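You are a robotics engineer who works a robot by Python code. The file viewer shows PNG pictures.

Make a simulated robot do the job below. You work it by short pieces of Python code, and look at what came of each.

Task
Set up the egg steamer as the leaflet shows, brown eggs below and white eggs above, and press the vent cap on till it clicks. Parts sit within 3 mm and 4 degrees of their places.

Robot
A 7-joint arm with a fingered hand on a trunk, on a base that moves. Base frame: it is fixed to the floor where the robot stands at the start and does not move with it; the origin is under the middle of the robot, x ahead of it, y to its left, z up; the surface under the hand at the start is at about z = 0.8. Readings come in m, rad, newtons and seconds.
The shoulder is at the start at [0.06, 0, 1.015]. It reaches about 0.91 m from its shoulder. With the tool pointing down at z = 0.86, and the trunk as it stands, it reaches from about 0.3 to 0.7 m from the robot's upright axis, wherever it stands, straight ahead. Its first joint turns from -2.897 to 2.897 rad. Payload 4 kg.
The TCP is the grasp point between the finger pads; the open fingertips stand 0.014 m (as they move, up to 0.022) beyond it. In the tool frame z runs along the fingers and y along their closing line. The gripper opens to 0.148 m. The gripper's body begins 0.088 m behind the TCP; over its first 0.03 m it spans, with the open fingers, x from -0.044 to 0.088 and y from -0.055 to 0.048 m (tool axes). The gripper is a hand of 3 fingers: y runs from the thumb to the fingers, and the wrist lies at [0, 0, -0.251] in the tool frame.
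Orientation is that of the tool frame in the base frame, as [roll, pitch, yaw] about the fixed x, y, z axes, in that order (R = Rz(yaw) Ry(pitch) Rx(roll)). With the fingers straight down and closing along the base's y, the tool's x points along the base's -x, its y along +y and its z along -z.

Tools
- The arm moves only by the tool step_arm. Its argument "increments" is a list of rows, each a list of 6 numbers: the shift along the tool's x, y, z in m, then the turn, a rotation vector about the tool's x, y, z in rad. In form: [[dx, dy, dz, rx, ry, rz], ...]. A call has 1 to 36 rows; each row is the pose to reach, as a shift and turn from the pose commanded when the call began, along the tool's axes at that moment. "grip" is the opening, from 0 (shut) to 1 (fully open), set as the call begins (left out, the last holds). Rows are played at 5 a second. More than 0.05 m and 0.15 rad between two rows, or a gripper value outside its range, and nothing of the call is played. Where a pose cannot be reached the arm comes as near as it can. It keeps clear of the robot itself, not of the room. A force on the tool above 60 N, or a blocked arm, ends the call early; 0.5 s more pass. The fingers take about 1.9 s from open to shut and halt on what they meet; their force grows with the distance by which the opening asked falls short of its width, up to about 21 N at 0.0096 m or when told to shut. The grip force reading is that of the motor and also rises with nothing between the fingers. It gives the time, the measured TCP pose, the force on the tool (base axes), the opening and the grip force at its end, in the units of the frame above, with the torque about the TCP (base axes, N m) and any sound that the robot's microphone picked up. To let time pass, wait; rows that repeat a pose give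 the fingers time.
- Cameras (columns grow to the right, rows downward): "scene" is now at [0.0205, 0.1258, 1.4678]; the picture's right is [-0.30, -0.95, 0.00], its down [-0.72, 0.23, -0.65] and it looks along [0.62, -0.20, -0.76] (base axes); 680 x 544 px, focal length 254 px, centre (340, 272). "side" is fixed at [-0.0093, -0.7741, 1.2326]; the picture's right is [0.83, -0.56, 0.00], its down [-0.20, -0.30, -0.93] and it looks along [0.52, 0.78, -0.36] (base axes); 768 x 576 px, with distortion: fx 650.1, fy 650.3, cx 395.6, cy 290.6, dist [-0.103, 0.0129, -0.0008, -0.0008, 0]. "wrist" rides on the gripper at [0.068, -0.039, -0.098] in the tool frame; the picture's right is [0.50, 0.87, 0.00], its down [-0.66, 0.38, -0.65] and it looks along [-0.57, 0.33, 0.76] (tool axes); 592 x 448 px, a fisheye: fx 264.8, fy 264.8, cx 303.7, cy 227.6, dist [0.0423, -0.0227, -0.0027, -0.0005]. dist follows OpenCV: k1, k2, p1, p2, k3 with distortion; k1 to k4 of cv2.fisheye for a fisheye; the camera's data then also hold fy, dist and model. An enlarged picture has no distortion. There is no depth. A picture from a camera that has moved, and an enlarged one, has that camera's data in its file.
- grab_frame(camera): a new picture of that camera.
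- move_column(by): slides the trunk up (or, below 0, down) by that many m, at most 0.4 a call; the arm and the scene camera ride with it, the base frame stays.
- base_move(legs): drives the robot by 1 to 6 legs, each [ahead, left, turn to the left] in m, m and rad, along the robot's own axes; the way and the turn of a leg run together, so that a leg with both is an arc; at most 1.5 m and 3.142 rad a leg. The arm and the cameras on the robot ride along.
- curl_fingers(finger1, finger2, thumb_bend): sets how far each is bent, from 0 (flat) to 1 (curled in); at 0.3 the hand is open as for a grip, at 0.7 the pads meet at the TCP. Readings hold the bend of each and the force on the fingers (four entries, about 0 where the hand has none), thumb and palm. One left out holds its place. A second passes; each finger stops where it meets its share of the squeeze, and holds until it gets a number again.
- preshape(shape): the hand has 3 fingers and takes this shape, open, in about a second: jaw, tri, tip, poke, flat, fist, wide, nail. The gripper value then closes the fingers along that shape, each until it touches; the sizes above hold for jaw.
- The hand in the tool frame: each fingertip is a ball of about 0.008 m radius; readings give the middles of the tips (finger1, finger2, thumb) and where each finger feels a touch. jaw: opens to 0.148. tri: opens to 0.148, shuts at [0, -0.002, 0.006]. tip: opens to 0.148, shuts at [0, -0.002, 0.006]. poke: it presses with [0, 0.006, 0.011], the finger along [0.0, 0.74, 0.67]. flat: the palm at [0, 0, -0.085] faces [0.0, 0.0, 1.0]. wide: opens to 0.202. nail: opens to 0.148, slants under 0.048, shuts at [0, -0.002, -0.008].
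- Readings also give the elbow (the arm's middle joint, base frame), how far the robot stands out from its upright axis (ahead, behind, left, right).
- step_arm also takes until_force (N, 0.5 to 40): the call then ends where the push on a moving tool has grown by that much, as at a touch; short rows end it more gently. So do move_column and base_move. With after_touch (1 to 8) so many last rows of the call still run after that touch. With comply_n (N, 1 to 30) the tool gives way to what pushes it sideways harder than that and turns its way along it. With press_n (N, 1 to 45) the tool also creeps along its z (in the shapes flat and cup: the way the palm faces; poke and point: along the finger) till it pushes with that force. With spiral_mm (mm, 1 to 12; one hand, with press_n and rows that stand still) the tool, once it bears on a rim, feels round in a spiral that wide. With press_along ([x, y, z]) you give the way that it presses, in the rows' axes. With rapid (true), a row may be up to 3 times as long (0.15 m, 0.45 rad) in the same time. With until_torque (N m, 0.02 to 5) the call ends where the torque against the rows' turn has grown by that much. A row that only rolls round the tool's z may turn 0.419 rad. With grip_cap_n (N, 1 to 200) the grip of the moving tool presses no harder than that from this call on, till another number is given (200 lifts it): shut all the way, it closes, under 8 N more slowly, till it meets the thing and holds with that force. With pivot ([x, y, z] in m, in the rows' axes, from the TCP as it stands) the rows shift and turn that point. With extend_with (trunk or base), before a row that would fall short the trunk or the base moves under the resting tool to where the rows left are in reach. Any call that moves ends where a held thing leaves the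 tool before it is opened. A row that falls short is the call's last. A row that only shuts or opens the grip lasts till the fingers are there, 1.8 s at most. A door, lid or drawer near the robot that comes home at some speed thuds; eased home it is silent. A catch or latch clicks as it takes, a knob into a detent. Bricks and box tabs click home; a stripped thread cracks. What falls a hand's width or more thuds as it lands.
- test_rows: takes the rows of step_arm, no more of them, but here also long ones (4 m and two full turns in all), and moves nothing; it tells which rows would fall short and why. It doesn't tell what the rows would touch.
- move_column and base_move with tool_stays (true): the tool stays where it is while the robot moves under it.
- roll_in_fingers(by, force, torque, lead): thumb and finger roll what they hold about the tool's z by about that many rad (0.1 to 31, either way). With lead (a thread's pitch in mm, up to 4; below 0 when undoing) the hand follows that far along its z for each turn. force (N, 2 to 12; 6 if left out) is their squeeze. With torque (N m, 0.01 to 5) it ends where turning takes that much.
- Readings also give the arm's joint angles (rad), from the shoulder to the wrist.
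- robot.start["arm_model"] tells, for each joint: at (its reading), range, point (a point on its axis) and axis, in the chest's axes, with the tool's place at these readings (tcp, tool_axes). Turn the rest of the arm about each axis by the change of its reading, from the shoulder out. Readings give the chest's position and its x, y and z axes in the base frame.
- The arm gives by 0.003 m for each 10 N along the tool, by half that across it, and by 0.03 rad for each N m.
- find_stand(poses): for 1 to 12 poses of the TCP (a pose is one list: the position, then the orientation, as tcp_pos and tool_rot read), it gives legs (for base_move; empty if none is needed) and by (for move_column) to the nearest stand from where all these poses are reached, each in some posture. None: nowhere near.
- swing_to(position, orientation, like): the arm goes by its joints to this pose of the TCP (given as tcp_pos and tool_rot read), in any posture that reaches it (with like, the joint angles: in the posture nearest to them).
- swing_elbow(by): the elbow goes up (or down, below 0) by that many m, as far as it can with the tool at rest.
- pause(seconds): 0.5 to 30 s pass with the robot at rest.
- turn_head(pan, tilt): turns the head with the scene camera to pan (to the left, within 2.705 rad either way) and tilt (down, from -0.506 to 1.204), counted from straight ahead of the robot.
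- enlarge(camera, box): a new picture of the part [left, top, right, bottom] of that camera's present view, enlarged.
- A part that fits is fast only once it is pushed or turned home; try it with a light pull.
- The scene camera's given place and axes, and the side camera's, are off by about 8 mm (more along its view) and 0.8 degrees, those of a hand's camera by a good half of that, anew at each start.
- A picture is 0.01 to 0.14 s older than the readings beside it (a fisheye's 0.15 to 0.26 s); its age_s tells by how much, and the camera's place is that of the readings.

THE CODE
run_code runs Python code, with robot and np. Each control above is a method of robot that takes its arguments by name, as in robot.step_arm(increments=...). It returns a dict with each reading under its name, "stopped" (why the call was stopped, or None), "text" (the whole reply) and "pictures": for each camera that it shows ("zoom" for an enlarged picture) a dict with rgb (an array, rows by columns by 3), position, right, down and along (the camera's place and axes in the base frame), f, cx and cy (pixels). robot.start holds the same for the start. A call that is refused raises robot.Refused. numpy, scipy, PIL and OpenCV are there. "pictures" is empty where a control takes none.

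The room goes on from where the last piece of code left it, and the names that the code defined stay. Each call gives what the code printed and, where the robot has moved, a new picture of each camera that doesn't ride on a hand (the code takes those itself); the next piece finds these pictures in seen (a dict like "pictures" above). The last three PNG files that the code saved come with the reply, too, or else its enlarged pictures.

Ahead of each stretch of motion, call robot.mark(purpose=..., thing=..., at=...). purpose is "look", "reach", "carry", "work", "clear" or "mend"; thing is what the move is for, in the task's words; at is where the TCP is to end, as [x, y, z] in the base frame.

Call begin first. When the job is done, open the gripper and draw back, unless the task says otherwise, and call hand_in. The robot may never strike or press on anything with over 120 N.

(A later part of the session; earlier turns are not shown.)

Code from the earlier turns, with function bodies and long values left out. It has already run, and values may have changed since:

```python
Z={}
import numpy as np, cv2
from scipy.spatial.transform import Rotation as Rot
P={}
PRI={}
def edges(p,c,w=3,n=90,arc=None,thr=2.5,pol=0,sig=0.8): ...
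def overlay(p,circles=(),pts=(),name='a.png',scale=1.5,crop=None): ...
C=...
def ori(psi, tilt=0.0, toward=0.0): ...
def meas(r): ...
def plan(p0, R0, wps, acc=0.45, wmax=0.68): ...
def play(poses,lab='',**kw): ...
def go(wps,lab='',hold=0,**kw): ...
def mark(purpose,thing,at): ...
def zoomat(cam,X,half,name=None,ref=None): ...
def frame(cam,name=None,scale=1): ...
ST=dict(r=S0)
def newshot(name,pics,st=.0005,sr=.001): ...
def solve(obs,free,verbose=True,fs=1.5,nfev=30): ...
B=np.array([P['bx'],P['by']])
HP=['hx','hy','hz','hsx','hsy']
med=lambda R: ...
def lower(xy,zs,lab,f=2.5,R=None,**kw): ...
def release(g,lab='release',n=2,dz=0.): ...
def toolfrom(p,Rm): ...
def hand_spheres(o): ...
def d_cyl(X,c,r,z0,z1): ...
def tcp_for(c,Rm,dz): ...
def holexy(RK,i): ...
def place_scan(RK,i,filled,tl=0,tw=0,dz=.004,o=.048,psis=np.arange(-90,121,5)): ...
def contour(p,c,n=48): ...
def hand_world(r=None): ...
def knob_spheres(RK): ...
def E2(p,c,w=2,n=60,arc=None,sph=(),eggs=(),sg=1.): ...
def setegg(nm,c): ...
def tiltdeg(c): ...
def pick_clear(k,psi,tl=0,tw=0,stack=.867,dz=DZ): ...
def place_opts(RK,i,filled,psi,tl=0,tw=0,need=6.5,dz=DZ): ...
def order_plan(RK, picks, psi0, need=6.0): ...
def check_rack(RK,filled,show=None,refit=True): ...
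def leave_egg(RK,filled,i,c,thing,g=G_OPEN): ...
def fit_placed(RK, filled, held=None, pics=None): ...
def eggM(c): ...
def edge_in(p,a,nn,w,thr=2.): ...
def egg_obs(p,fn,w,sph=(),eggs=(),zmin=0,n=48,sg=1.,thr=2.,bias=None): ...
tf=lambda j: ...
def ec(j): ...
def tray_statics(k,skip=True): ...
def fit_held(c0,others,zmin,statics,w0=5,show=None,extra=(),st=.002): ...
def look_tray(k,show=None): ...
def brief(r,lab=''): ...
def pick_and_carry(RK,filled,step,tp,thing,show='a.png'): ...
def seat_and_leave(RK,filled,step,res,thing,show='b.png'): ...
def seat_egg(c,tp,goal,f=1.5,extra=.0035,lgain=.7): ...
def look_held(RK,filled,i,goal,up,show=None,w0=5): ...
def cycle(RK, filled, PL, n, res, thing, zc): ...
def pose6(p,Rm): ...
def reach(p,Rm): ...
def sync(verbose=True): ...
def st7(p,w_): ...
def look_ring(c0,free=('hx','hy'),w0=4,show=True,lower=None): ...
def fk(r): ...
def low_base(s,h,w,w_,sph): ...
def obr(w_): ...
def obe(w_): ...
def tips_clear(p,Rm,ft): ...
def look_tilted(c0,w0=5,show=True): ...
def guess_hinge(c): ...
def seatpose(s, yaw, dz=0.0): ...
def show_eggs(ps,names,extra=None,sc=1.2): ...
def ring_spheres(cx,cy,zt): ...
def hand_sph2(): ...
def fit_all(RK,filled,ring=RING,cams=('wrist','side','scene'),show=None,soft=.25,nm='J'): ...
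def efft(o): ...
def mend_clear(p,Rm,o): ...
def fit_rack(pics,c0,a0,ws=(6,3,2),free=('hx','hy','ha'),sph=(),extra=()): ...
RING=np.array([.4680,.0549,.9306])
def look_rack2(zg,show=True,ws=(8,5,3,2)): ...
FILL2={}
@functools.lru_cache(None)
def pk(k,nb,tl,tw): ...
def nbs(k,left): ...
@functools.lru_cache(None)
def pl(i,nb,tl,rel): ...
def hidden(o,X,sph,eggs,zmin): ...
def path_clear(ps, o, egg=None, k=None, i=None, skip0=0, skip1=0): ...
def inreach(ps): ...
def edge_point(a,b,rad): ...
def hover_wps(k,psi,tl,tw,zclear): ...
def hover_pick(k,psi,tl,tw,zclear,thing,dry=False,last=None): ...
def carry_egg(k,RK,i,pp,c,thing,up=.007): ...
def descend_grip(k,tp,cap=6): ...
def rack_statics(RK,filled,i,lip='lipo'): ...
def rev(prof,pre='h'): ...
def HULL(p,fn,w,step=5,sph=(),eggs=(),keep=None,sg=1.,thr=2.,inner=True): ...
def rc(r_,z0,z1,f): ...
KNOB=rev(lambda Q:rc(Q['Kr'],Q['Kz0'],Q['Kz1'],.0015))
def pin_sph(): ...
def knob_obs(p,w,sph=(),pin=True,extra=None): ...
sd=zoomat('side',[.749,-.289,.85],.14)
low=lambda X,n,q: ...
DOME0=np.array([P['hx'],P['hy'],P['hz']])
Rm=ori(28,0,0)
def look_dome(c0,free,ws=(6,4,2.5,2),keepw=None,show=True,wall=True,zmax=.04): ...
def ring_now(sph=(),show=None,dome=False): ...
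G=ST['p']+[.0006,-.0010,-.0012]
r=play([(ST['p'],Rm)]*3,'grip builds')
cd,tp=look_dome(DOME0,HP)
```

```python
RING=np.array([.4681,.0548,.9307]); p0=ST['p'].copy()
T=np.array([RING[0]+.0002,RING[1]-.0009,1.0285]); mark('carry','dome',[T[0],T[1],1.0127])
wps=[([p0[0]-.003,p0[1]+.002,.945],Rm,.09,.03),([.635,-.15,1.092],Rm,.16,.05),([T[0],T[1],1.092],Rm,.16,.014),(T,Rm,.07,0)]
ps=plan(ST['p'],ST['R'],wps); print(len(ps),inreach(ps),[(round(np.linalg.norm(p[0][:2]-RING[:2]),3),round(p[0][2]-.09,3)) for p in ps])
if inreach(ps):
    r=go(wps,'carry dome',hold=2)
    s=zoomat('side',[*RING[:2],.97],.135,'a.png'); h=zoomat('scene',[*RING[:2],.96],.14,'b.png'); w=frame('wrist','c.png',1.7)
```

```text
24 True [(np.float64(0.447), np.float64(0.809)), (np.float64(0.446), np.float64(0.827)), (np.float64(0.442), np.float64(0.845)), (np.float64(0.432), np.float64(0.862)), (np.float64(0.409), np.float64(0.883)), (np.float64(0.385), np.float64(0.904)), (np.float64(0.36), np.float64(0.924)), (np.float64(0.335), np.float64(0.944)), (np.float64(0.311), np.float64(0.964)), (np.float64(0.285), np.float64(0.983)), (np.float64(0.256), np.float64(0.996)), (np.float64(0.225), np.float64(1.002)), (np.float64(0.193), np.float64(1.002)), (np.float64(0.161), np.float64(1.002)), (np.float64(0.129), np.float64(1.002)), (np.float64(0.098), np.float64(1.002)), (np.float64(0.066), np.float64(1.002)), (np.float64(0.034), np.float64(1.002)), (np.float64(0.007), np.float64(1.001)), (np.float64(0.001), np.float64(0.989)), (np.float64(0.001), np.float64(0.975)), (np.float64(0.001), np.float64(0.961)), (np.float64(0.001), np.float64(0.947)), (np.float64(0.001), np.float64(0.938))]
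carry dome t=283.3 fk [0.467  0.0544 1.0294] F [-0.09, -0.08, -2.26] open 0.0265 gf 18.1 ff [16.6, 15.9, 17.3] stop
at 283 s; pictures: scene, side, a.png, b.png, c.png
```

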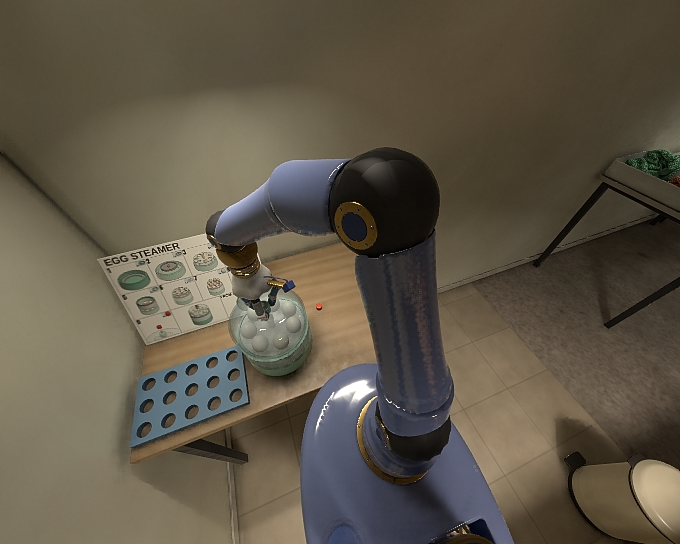

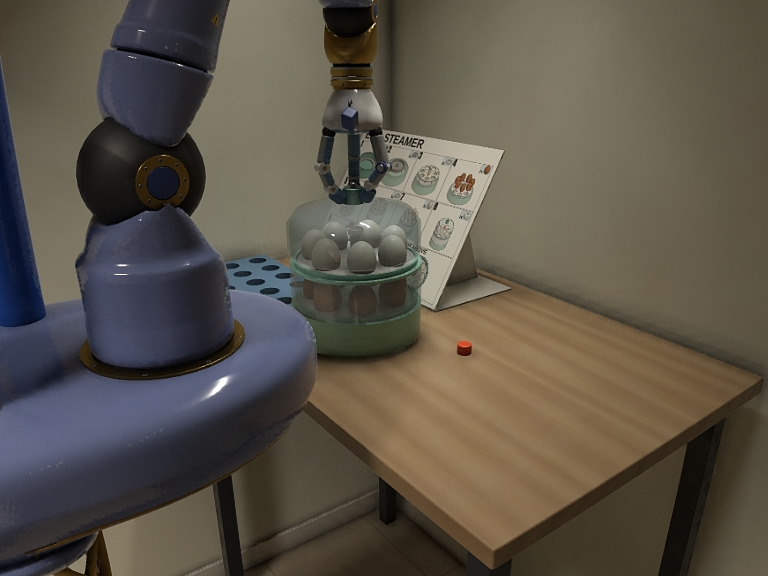

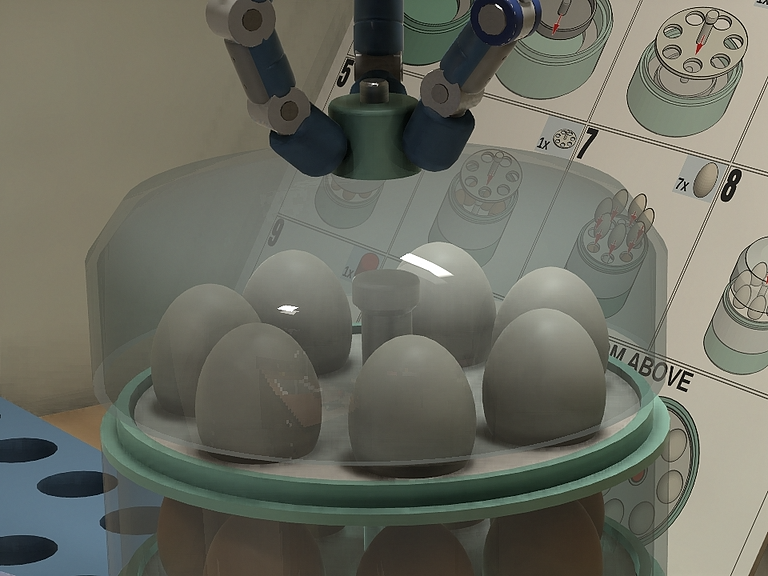

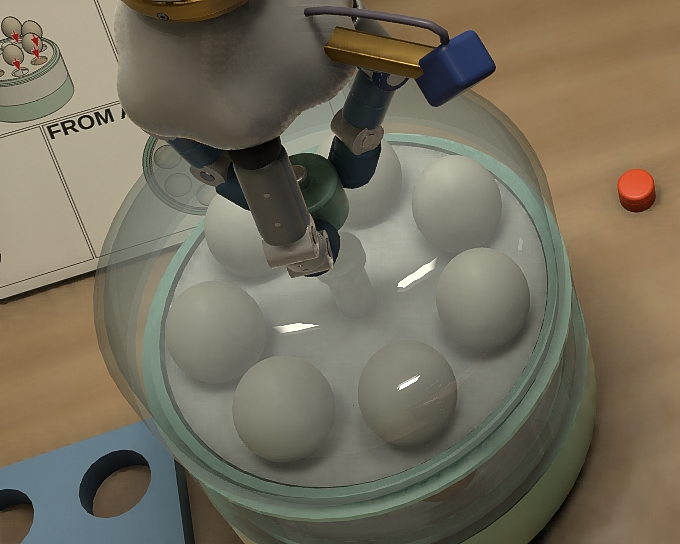

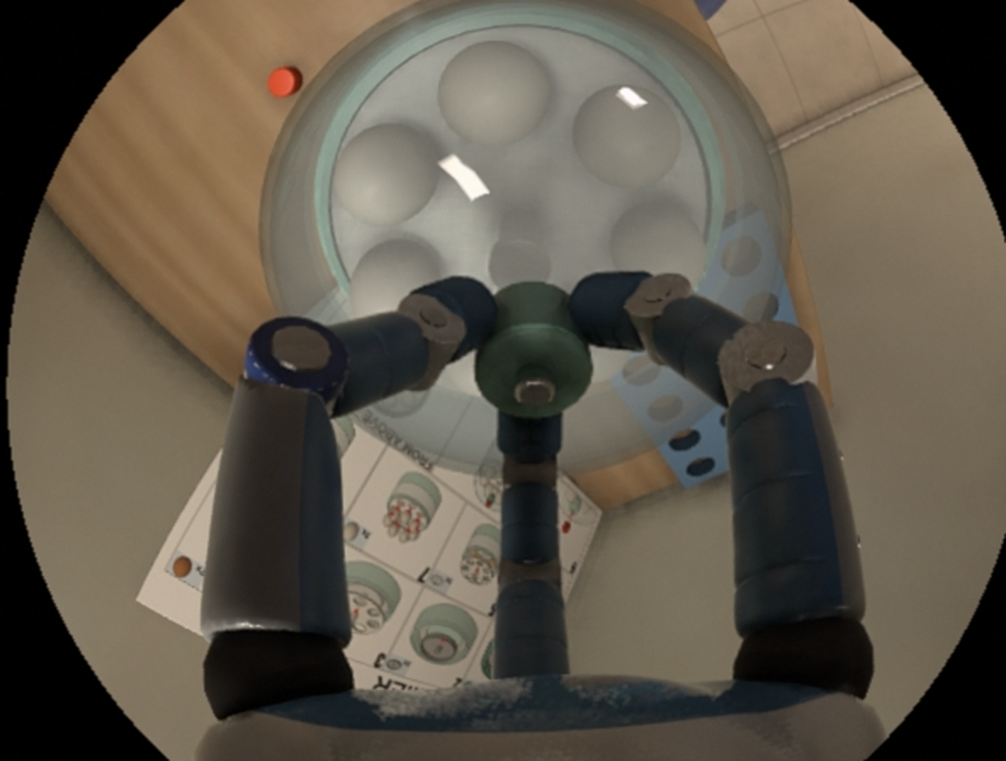

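```python
DOMEF=rev(lambda Q:[(Q['Dr'],0),(Q['Dr'],Q['Dh']),(Q['Dr1'],Q['Dz1']),(.05,Q['Dz2']),(Q['Kr'],Q['Kz0'])])
P.update(Dr1=.088,Dz1=.062,Dz2=.069); PRI['Dz2']=(.069,.002); P.update(hx=.7491,hy=-.2902,hz=.801,hsx=0.,hsy=0.)
kn_=np.array([[.7491,-.2902,z,.019] for z in(.88,.89,.9)])
for w_ in(12,8,5,3,2): Od=[HULL(sd,DOMEF,w_,5,kn_,thr=1.,inner=False)]; R=solve(Od,['Dh','Dr1','Dz1','Dz2'],w_==2,fs=.7)
print(med(R)); overlay(sd,[(.7491,-.2902,.801+z,r_) for r_,z in[(P['Dr'],P['Dh']),(P['Dr1'],P['Dz1'])]],pts=Od[0][3],name='a.png',scale=1.3)
P['Di']=.0965
def look_dome2(c0,ws=(8,5,3,2,2),show=True,rim=True,hand=True):
    sph=hand_sph2() if hand else np.zeros((0,4)); c0=np.array(list(c0)+[0,0])[:5]; top=c0[:3]+[0,0,.088]
    sk=zoomat('side',top,.03); s=zoomat('side',c0[:3]+[0,0,.025],.125); h=zoomat('scene',c0[:3]+[0,0,.03],.145); Z.update(sk=sk,sl=s,hl=h)
    shh=newshot('hl',[h],st=.0003,sr=.0003); P.update(zip(HP,map(float,c0)))
    sp2=np.r_[sph,[[*top[:2],top[2]+z,.019] for z in(-.012,0,.012)]]; eg=[v[:3] for v in FILL2.values()]
    lo=lambda Q:(Q['hx'],Q['hy'],Q['hz'],Q['Dr'],Q['hsx'],Q['hsy'])
    for it,w_ in enumerate(ws):
        up=lambda X,n,q:X[:,2]>P['hz']+.006
        O=knob_obs(sk,w_*1.4 if it<3 else w_,sph)+[HULL(s,DOMEF,w_,5,sp2,keep=up,thr=1.,inner=False),HULL(h,DOMEF,max(2,w_*.7),4,sp2,keep=up,thr=1.,inner=False)]
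        O+=[HULL(h,KNOB,2,3,np.r_[sph,pin_sph()],inner=False)] if it>1 else []
        if it>1 and rim: O+=[('c',s,lo,edges(s,lo(P),w=2,n=180,arc=[(-85,85)],thr=1.),1.5)]
        if it>1: O+=[E2(h,lambda Q:(*RING,P['rli']),2,90,eggs=eg,sph=sph)]
        R=solve(O,(HP if it else HP[:3])+(shh if it>1 else []),False,fs=.5)
    c=np.array([P[k] for k in HP]); print('  dome',c[:3],'slope deg',np.round(np.degrees(c[3:]),2),'off ring mm',np.round((c[:3]-RING+[0,0,.008])*1000,2),[len(x) for x in R],med(R))
    if show:
        overlay(s,[lo(P)],pts=np.concatenate([O[2][3]]+([O[5][3]] if rim else [])),name='b.png',scale=1.4); overlay(h,[lo(P)],pts=np.r_[O[3][3],O[4][3]],name='c.png',scale=1.4)
    return c
cd=look_dome2([.4665,.0555,.939])
```

```text
Dh=0.0437(0.2)  Dr1=0.0877(0.2)  Dz1=0.0630(0.1)  Dz2=0.0690(2.0)
[0.17]
  dome [0.4668 0.056  0.94  ] slope deg [0.39 0.28] off ring mm [-1.29  1.2  17.3 ] [41, 32, 147, 114, 18, 80, 67] [0.25, 0.12, 0.18, 0.21, 0.11, 0.16, 0.32]
at 283 s; pictures: a.png, b.png, c.png
```

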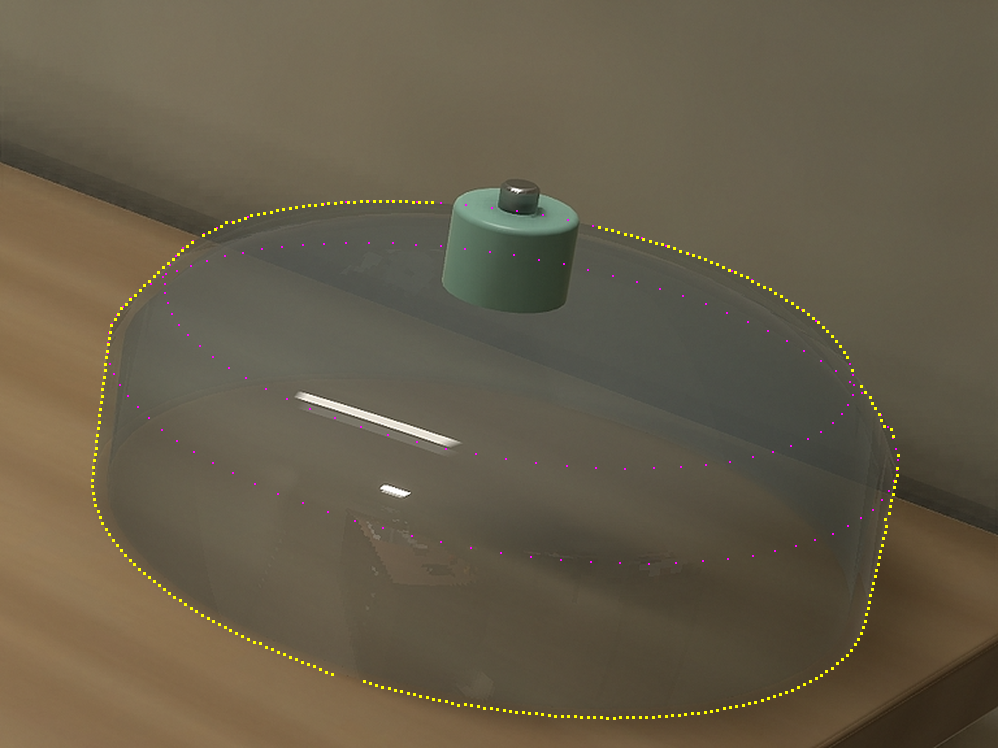

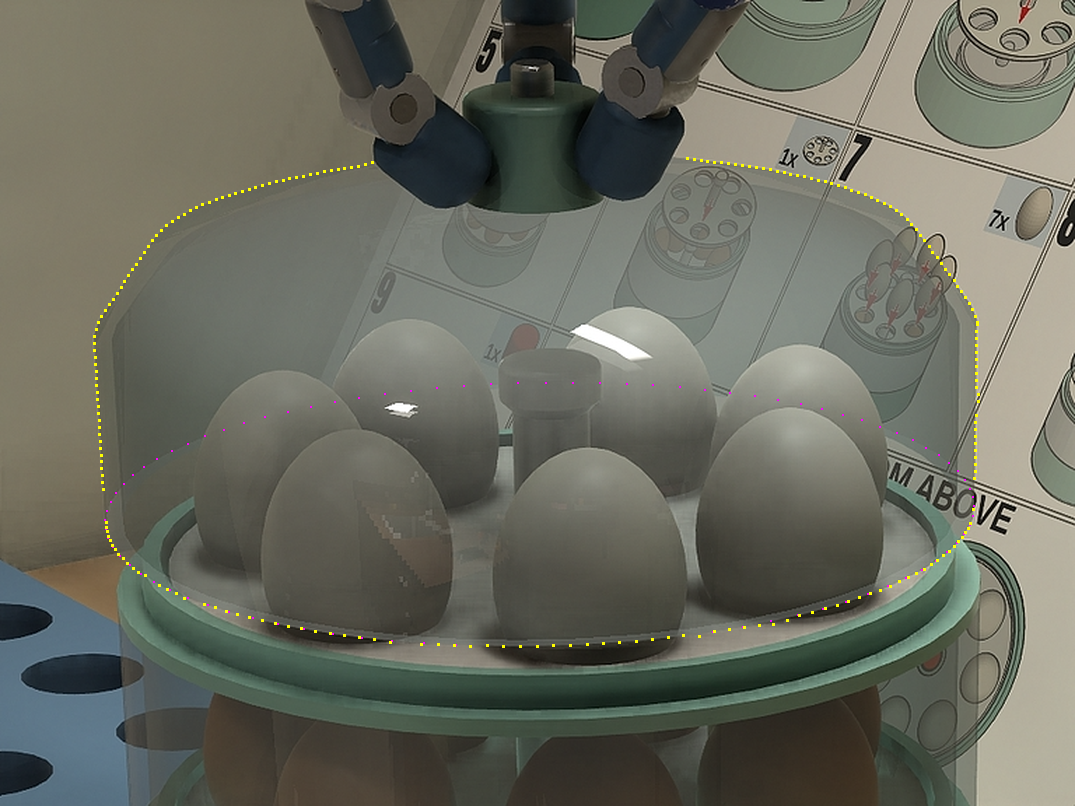

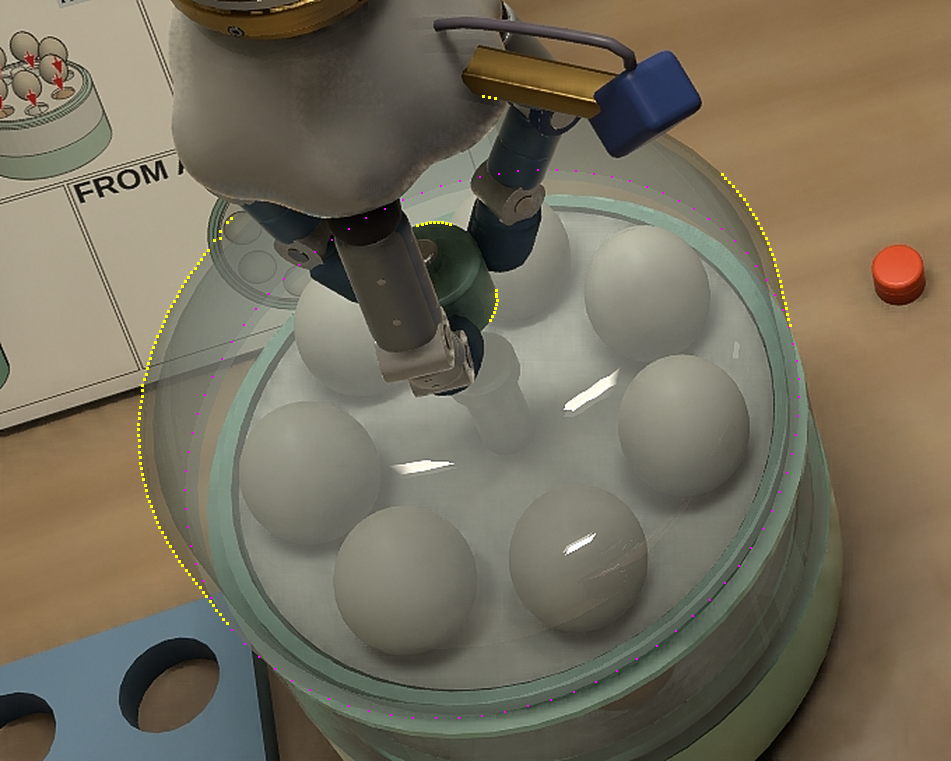

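```python
n=np.array([-cd[3],-cd[4],1.]); n/=np.linalg.norm(n); Rc=Rot.from_rotvec(np.cross(n,[0,0,1.])).as_matrix(); Rm=Rc@ST['R']
goal=np.array([RING[0]-.0001,RING[1]-.0002,.9227]); t=goal+Rc@(ST['p']-cd[:3])+[-.0006,.0002,0]; print(t-ST['p'])
r=play([(t+[0,0,z],Rm) for z in(.0150,.0122,.0105,.0105,.0105)],'dome lower',until_force=3)
cd=look_dome2([*goal[:2],.9335],ws=(6,4,3,2,2))
```

```text
[ 0.0012 -0.0008 -0.0173]
dome lower t=284.4 fk [0.4691 0.0547 1.0233] F [0.06, 0.04, -1.87] open 0.0265 gf 18.0 ff [16.5, 16.8, 17.0] stop  
  dome [0.4687 0.0552 0.9338] slope deg [ 0.12 -0.24] off ring mm [ 0.61  0.37 11.07] [43, 32, 145, 116, 18, 65, 70] [0.34, 0.19, 0.17, 0.16, 0.22, 0.53, 0.3]
at 284 s; pictures: scene, side, b.png, c.png
```

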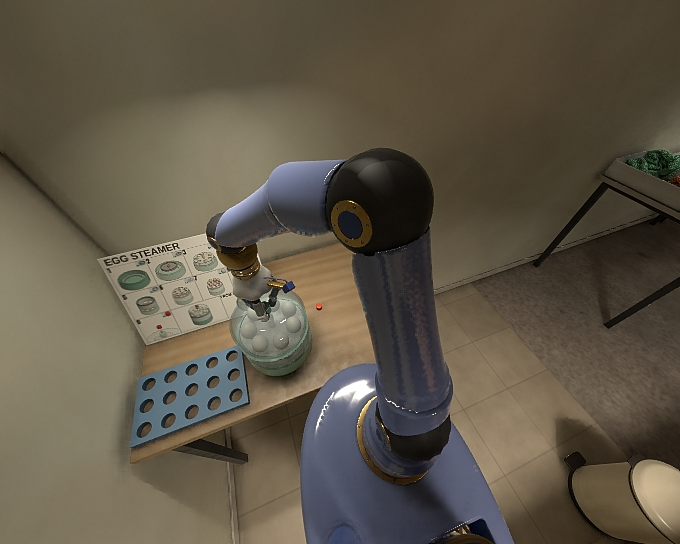

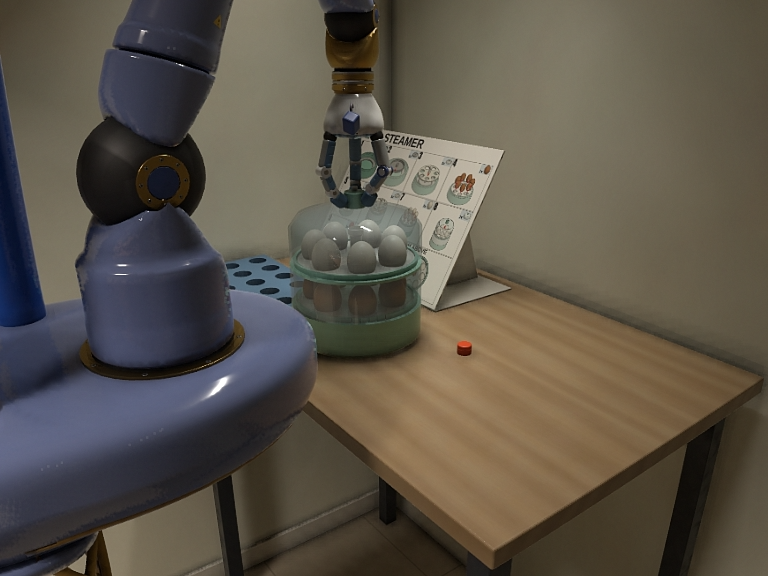

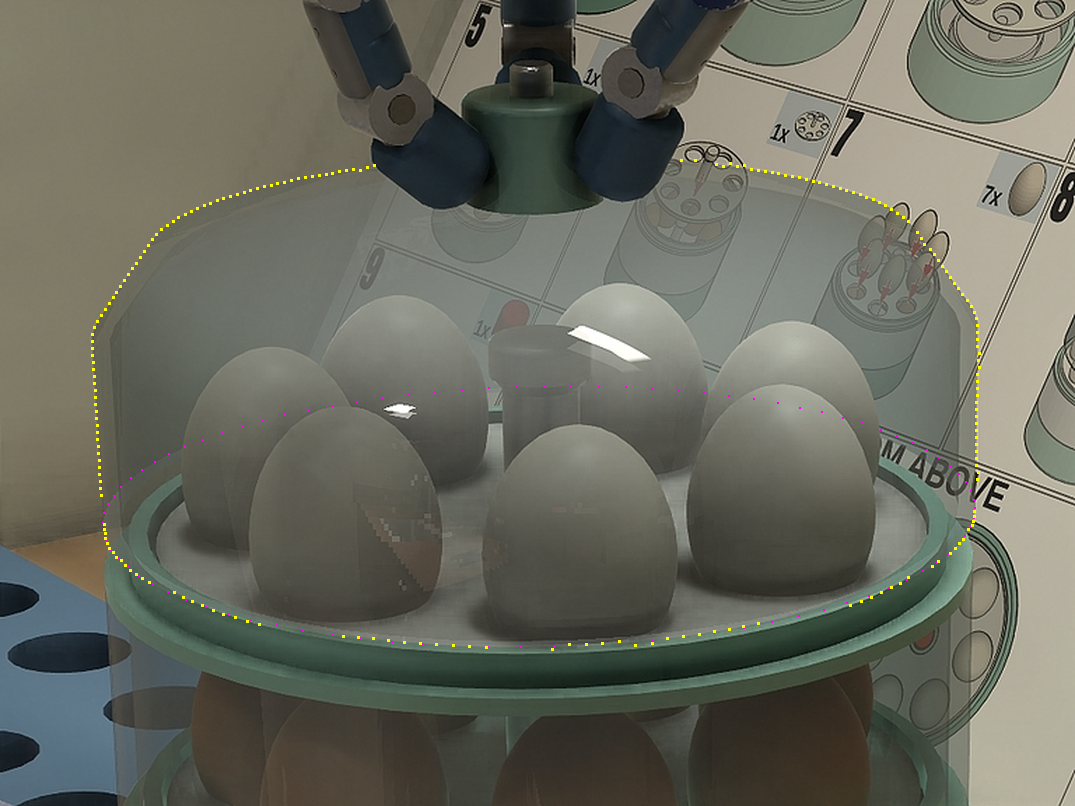

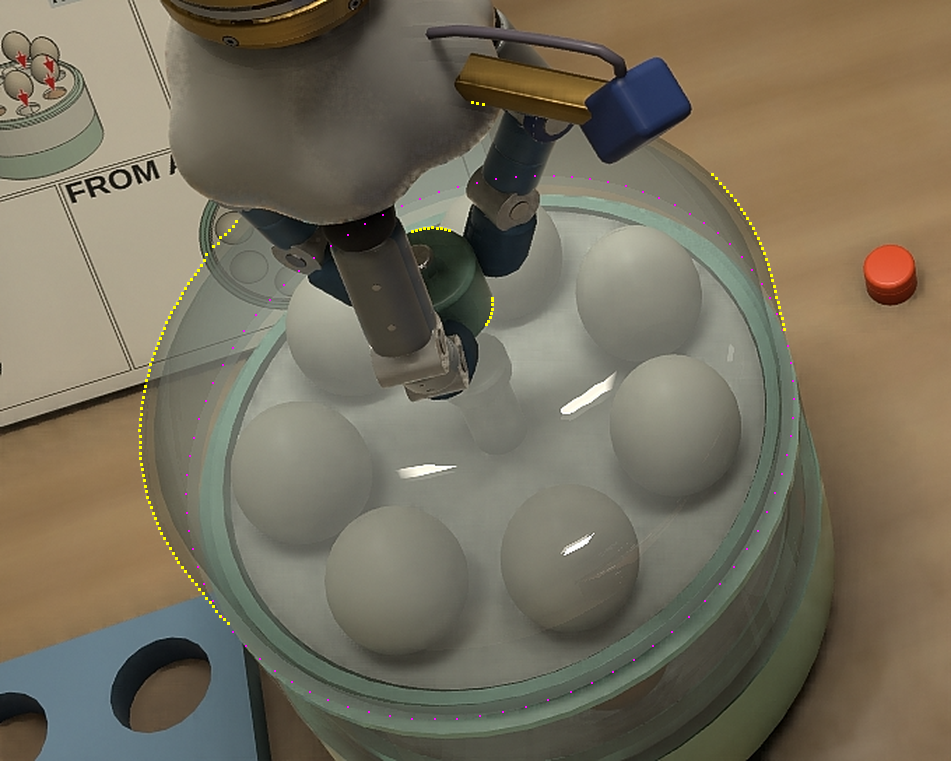

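```python
t=ST['p']+[-.0005,-.0004,-.0111]
r=lower(t[:2],[t[2]+z for z in(.0098,.0083,.0065,.0045,.0025,.001,0,-.001,-.002,-.003)],'seat dome',f=3.5,R=Rm)
cd=look_dome2([*goal[:2],max(.9227,fk(r)[2]-.0895)],ws=(6,4,3,2,2),rim=False)
```

```text
seat dome t=286.9 fk [0.4703 0.053  1.0127] F [-0.5, -0.7, -1.2] open 0.0267 gf 18.2 ff [17.2, 17.2, 17.4] stop stopped in row 10: the force on the tool changed by as much  
  dome [0.4689 0.0547 0.9226] slope deg [0.03 0.05] off ring mm [ 0.8  -0.09 -0.1 ] [42, 32, 136, 108, 19, 61] [0.19, 0.18, 0.17, 0.18, 0.08, 0.45]
at 287 s; pictures: scene, side, b.png, c.png
```

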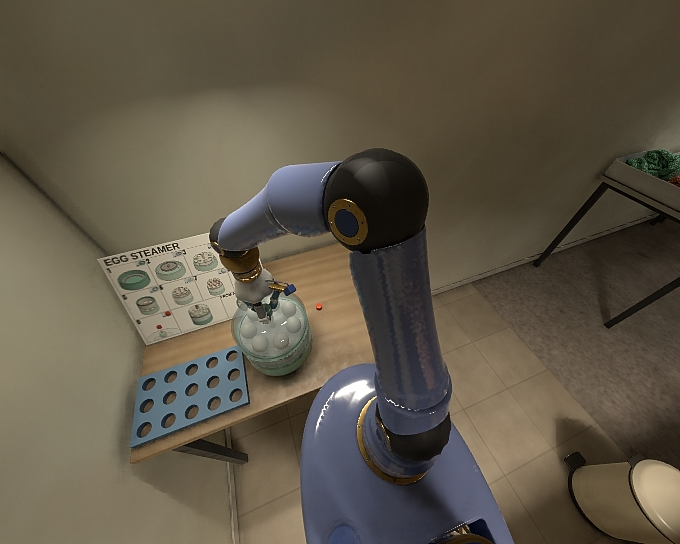

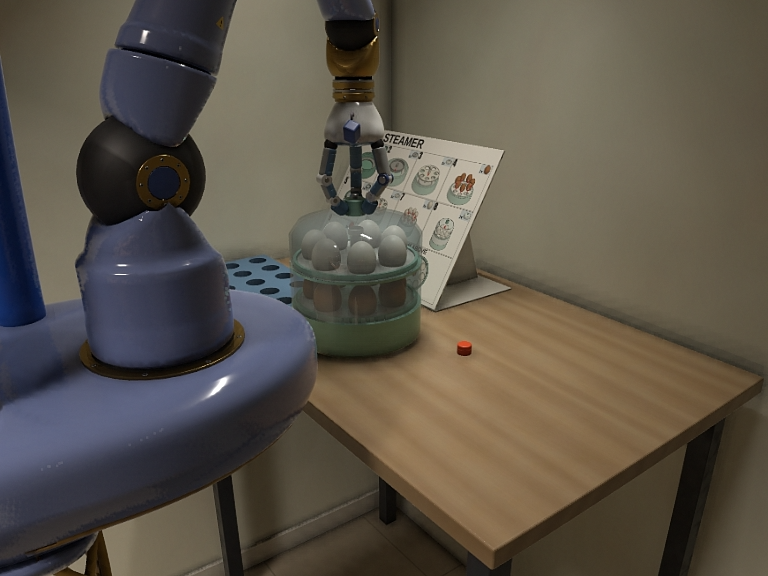

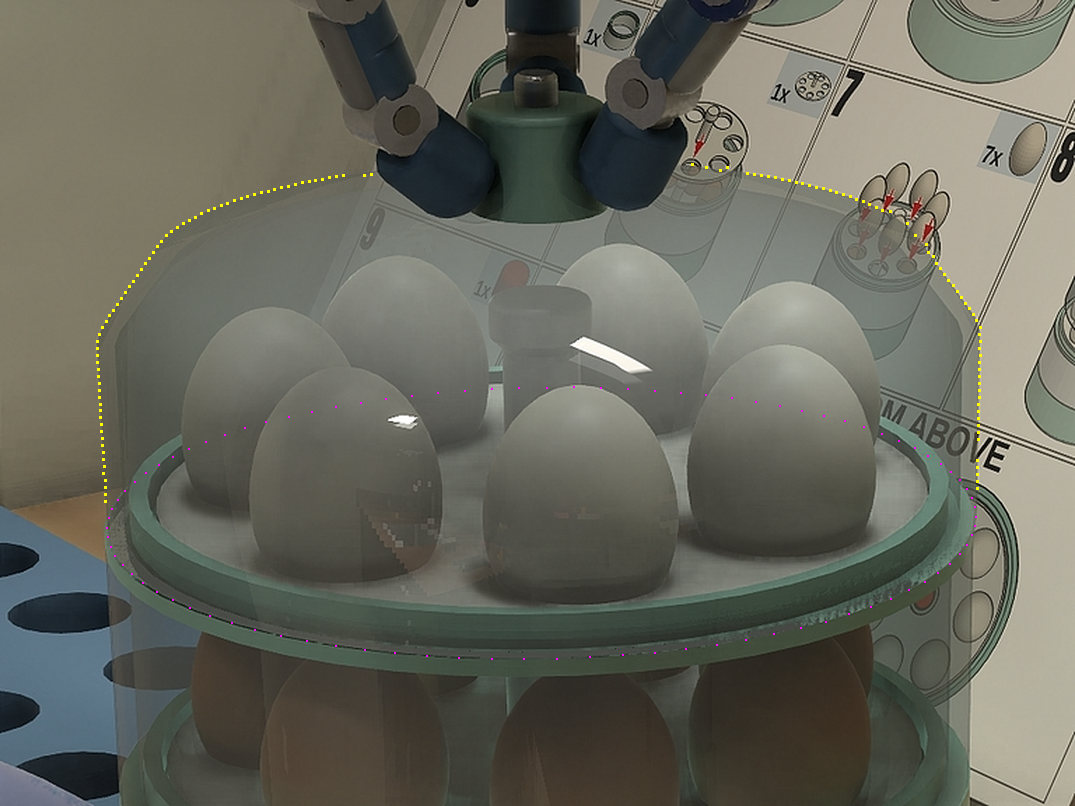

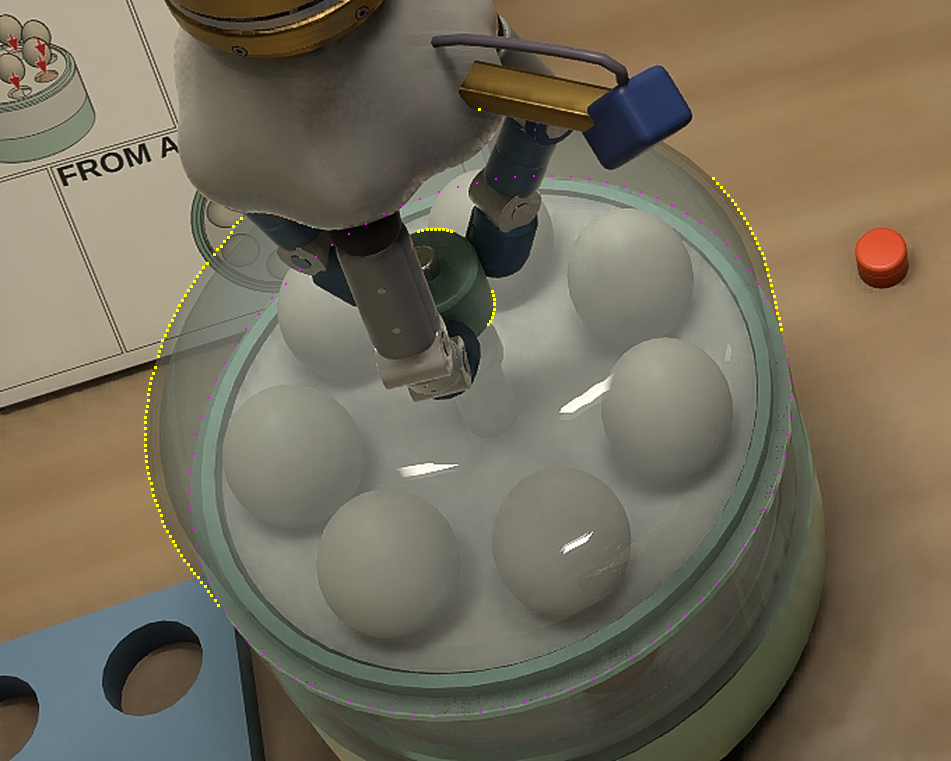

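```python
CAP=rev(lambda Q:[(Q['Cr']-.0007,0)]+rc(Q['Cr'],.0007,Q['Ch'],.0015),pre='q')
P.update(qx=.5648,qy=-.0969,qz=.801,qsx=0.,qsy=0.,Cr=.0108,Ch=.0134)
sc_=zoomat('side',[.5648,-.0969,.808],.02); hc=zoomat('scene',[.5648,-.0969,.808],.02); shh=newshot('hc',[hc],st=.0004,sr=.0004)
for w_ in(6,4,2.5,2):
    O=[HULL(sc_,CAP,w_,3),HULL(hc,CAP,max(2,w_*.7),2.5)]; R=solve(O,['qx','qy','Cr','Ch']+shh,w_==2,fs=.6)
print(med(R)); CAP0=np.array([P['qx'],P['qy'],.801]); overlay(sc_,pts=O[0][3],name='a.png',scale=2.5,crop=(290,220,480,370))
p0=ST['p'].copy(); Rn=ori(28,0,0); G=np.array([CAP0[0]+.0006,CAP0[1]-.0002,.8168]); hv=G+[0,0,.028]
wps=[([p0[0],p0[1],1.058],ST['R'],.11,.014),([hv[0],hv[1],1.052],Rn,.2,.04),(hv,Rn,.18,0)]
ps=plan(p0,ST['R'],wps); S=hand_spheres(.045); dm=[]
for p,R_ in ps:
    X=p+S[:,:3]@R_.T; dm.append([round(float((d_cyl(X,RING,.1015,.8,.9955)-S[:,3]).min())*1000),round(float((d_cyl(X,cd,.0158,.99,1.0265)-S[:,3]).min())*1000)])
print(len(ps),inreach(ps),dm)
```

```text
qx=0.5641(0.1)  qy=-0.0979(0.1)  Cr=0.0108(0.0)  Ch=0.0152(0.1)  hc_0=-0.0003(0.3)  hc_1=-0.0004(0.3)  hc_2=-0.0001(0.4)  hc_3=-0.0003(0.3)  hc_4=0.0003(0.3)  hc_5=-0.0002(0.4)
[0.1, 0.16]
14 True [[10, 5], [31, 8], [47, 18], [46, 25], [45, 53], [44, 87], [57, 121], [56, 133], [48, 129], [44, 129], [44, 125], [39, 125], [39, 126], [39, 127]]
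at 287 s; pictures: scene, side, a.png
```

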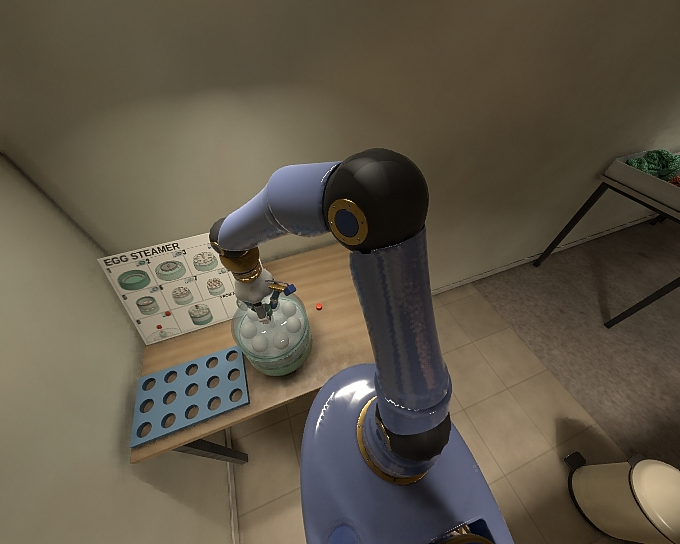

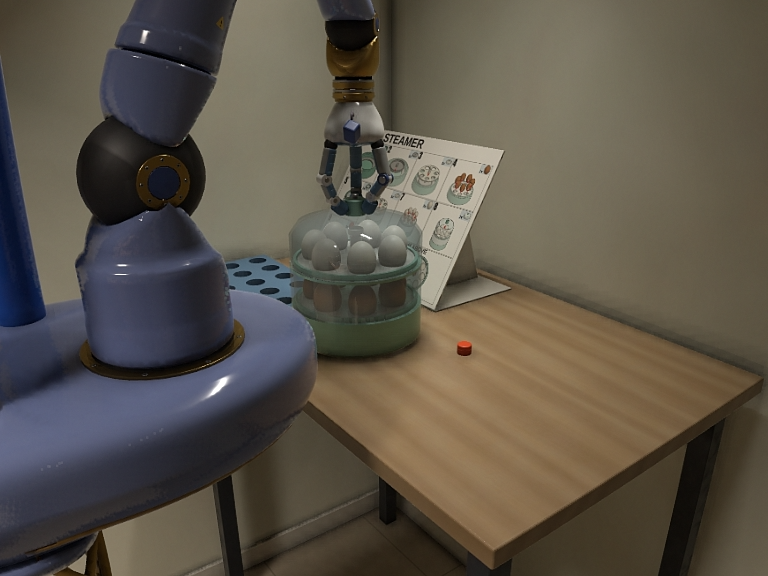

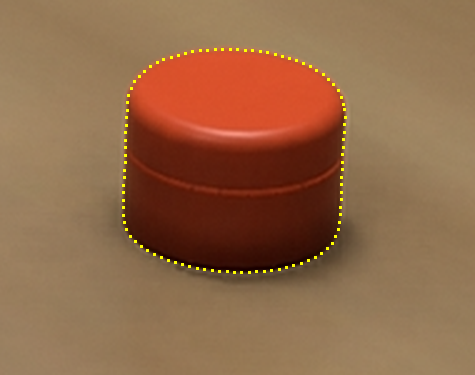

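```python
mark('clear','dome',p0+[0,0,.045])
r=release(.30,n=2,dz=.0008)
G=np.array([CAP0[0]+.0006,CAP0[1]-.0002,.8172]); mark('reach','vent cap',G)
r=go(wps,'over cap',hold=2)
def look_cap(c0,free,ws=(6,4,2.5,2),show=True,scene=True):
    sph=hand_sph2(); mid=np.array(c0[:3])+[0,0,.008]
    w=frame('wrist'); wz=zoomat('wrist',mid,.03,ref=w); s=zoomat('side',mid,.02); h=zoomat('scene',mid,.02)
    Z.update(wl=w,wlz=wz,sk=s,hl=h); sh=newshot('wl',[w,wz],st=.003,sr=.001); P.update(zip(['qx','qy','qz','qsx','qsy'],map(float,list(c0)+[0,0])))
    for w_ in ws: O=[HULL(s,CAP,w_,3,sph)]; R=solve(O,list(free),False,fs=.6)
    for w_ in(30,15,6,4): Ow=[HULL(wz,CAP,w_,8,sph,inner=False)]; Rw=solve(Ow,sh[:3],False,fs=1.5)
    tp=toolfrom(w,meas(ST['r'])[1]); c=np.array([P[k] for k in['qx','qy','qz','qsx','qsy']]); print('  cap',c[:3],np.round(np.degrees(c[3:]),2),med(R),med(Rw),'hand',tp,'cmd',ST['p'])
    if show: overlay(s,pts=O[0][3],name='a.png',scale=1.3); overlay(wz,pts=Ow[0][3],name='b.png',scale=1)
    return c,tp
cq,tp=look_cap(CAP0,('qx','qy'))
```

```text
release t=288.2 fk [0.4698 0.0522 1.0126] F [-0.3, 0.2, -0.5] open 0.0436 gf 0.0 ff [0.1, 0.0, 0.0] stop  
over cap t=291.5 fk [ 0.5645 -0.0972  0.8456] F [0.08, 0.19, 0.14] open 0.0443 gf 0.0 ff [0.0, 0.0, 0.0] stop  
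  cap [ 0.5641 -0.0978  0.801 ] [0. 0.] [0.27] [0.41] hand [ 0.5631 -0.0979  0.8459] cmd [ 0.5647 -0.0981  0.8448]
at 292 s; pictures: scene, side, a.png, b.png
```

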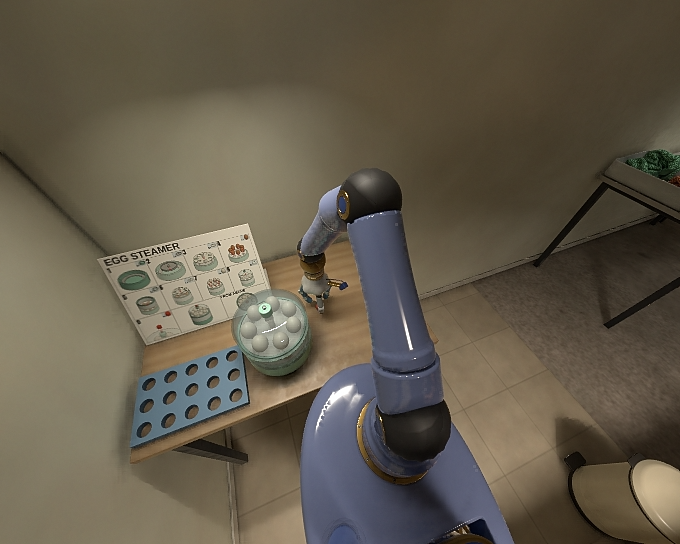

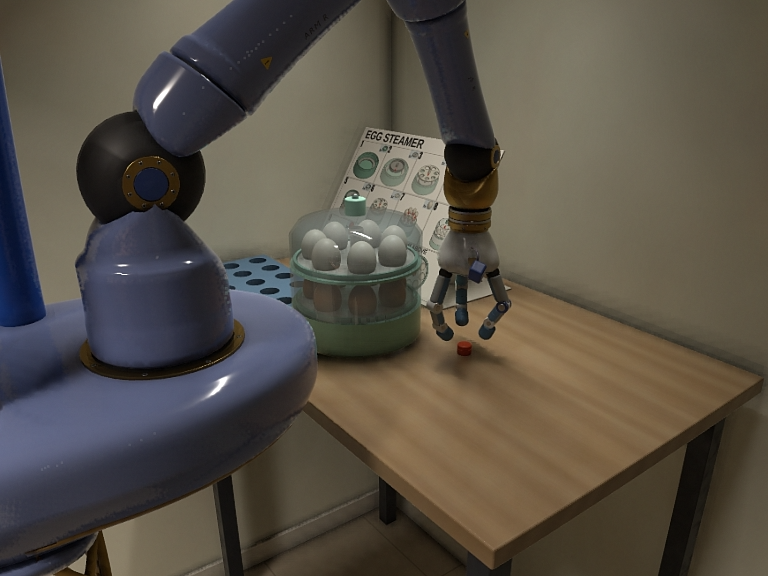

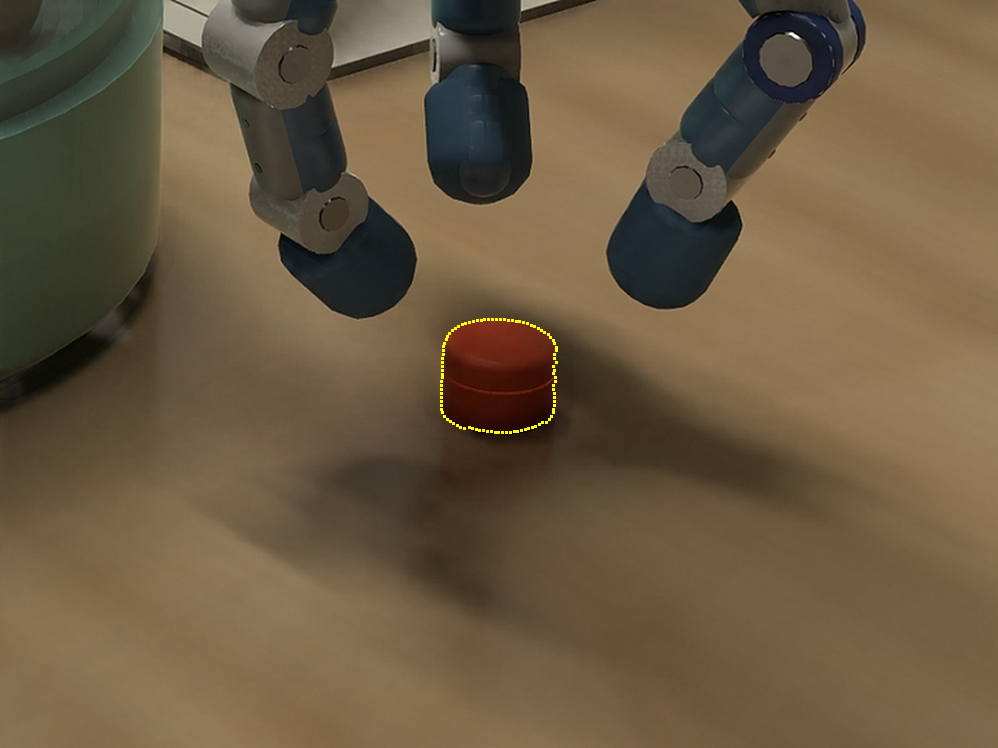

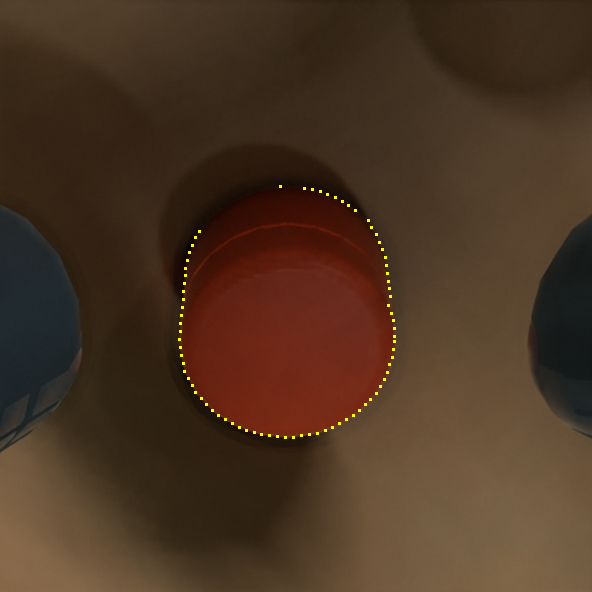

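```python
cd=look_dome2([.4689,.0547,.9227],ws=(4,3,3,2,2),rim=False,show=False)
def look_pin(c0,sph=(),show=None):
    top=np.array(c0[:3])+[0,0,.09]; sk=zoomat('side',top,.02); hk=zoomat('scene',top,.02); P.update(zip(HP,map(float,[*c0[:3],0,0]))); shh=newshot('hk',[hk],st=.0003,sr=.0003)
    eg=[v[:3] for v in FILL2.values()]
    for w_ in(3,2,2):
        O=knob_obs(sk,w_,sph)+[HULL(hk,KNOB,2,3,np.r_[sph,pin_sph()] if len(sph) else pin_sph())]
        R=solve(O,['hx','hy','hz']+shh,False,fs=.6)
    c=np.array([P[k] for k in HP[:3]]); print('  knob',c,med(R))
    if show: overlay(sk,pts=np.r_[O[0][3],O[1][3]],name=show,scale=1.2)
    return c
PINC=look_pin(cd,show='c.png')
G=np.array([.5641+.0010,-.0978-.0002,.8168]); Rm=ST['R']
r=go([(G,Rm,.06,0)],'down',grip=.23)
if not r['stopped'] and max(r['finger forces'])<.6:
    r=play([(G,Rm)],'grip',grip=0.,grip_cap_n=16)
    print([l for l in r['text'].split('\n') if l.startswith(('touch','fingertips','wrist_'))])
cq,tp=look_cap(CAP0,('qx','qy','qz','qsx','qsy'))
```

```text
dome [0.4688 0.0544 0.9226] slope deg [0.09 0.06] off ring mm [ 0.73 -0.41 -0.07] [100, 31, 151, 193, 90, 71] [0.23, 0.44, 0.24, 0.14, 0.25, 0.3]
  knob [0.4687 0.0543 0.9227] [0.21, 0.33, 0.24]
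down t=292.6 fk [ 0.5654 -0.0968  0.8177] F [0.6, 0.0, 0.0] open 0.0345 gf 0.1 ff [0.0, 0.0, 0.0] stop  
grip t=293.9 fk [ 0.5653 -0.0966  0.8175] F [-0.07, 0.01, 0.22] open 0.0167 gf 15.4 ff [13.3, 13.9, 13.4] stop  
['wrist_force: [-0.1, -0.1, 0.1]', 'wrist_torque: [0.01, 0.01, 0.03]', 'fingertips: [[0.0126, 0.0071, 0.0056], [-0.0134, 0.0079, 0.0062], [-0.0004, -0.0155, 0.005]]', 'touch: [[0.0078, 0.0042, 0.0065], [-0.0099, 0.0064, 0.0058], [0.0004, -0.0101, 0.0059]]']
  cap [ 0.1506 -0.5754  1.1113] [-10.01  -7.62] [0.17] [] hand [ 0.5642 -0.099   0.8186] cmd [ 0.5651 -0.098   0.8168]
at 294 s; pictures: scene, side, c.png, a.png, b.png
```

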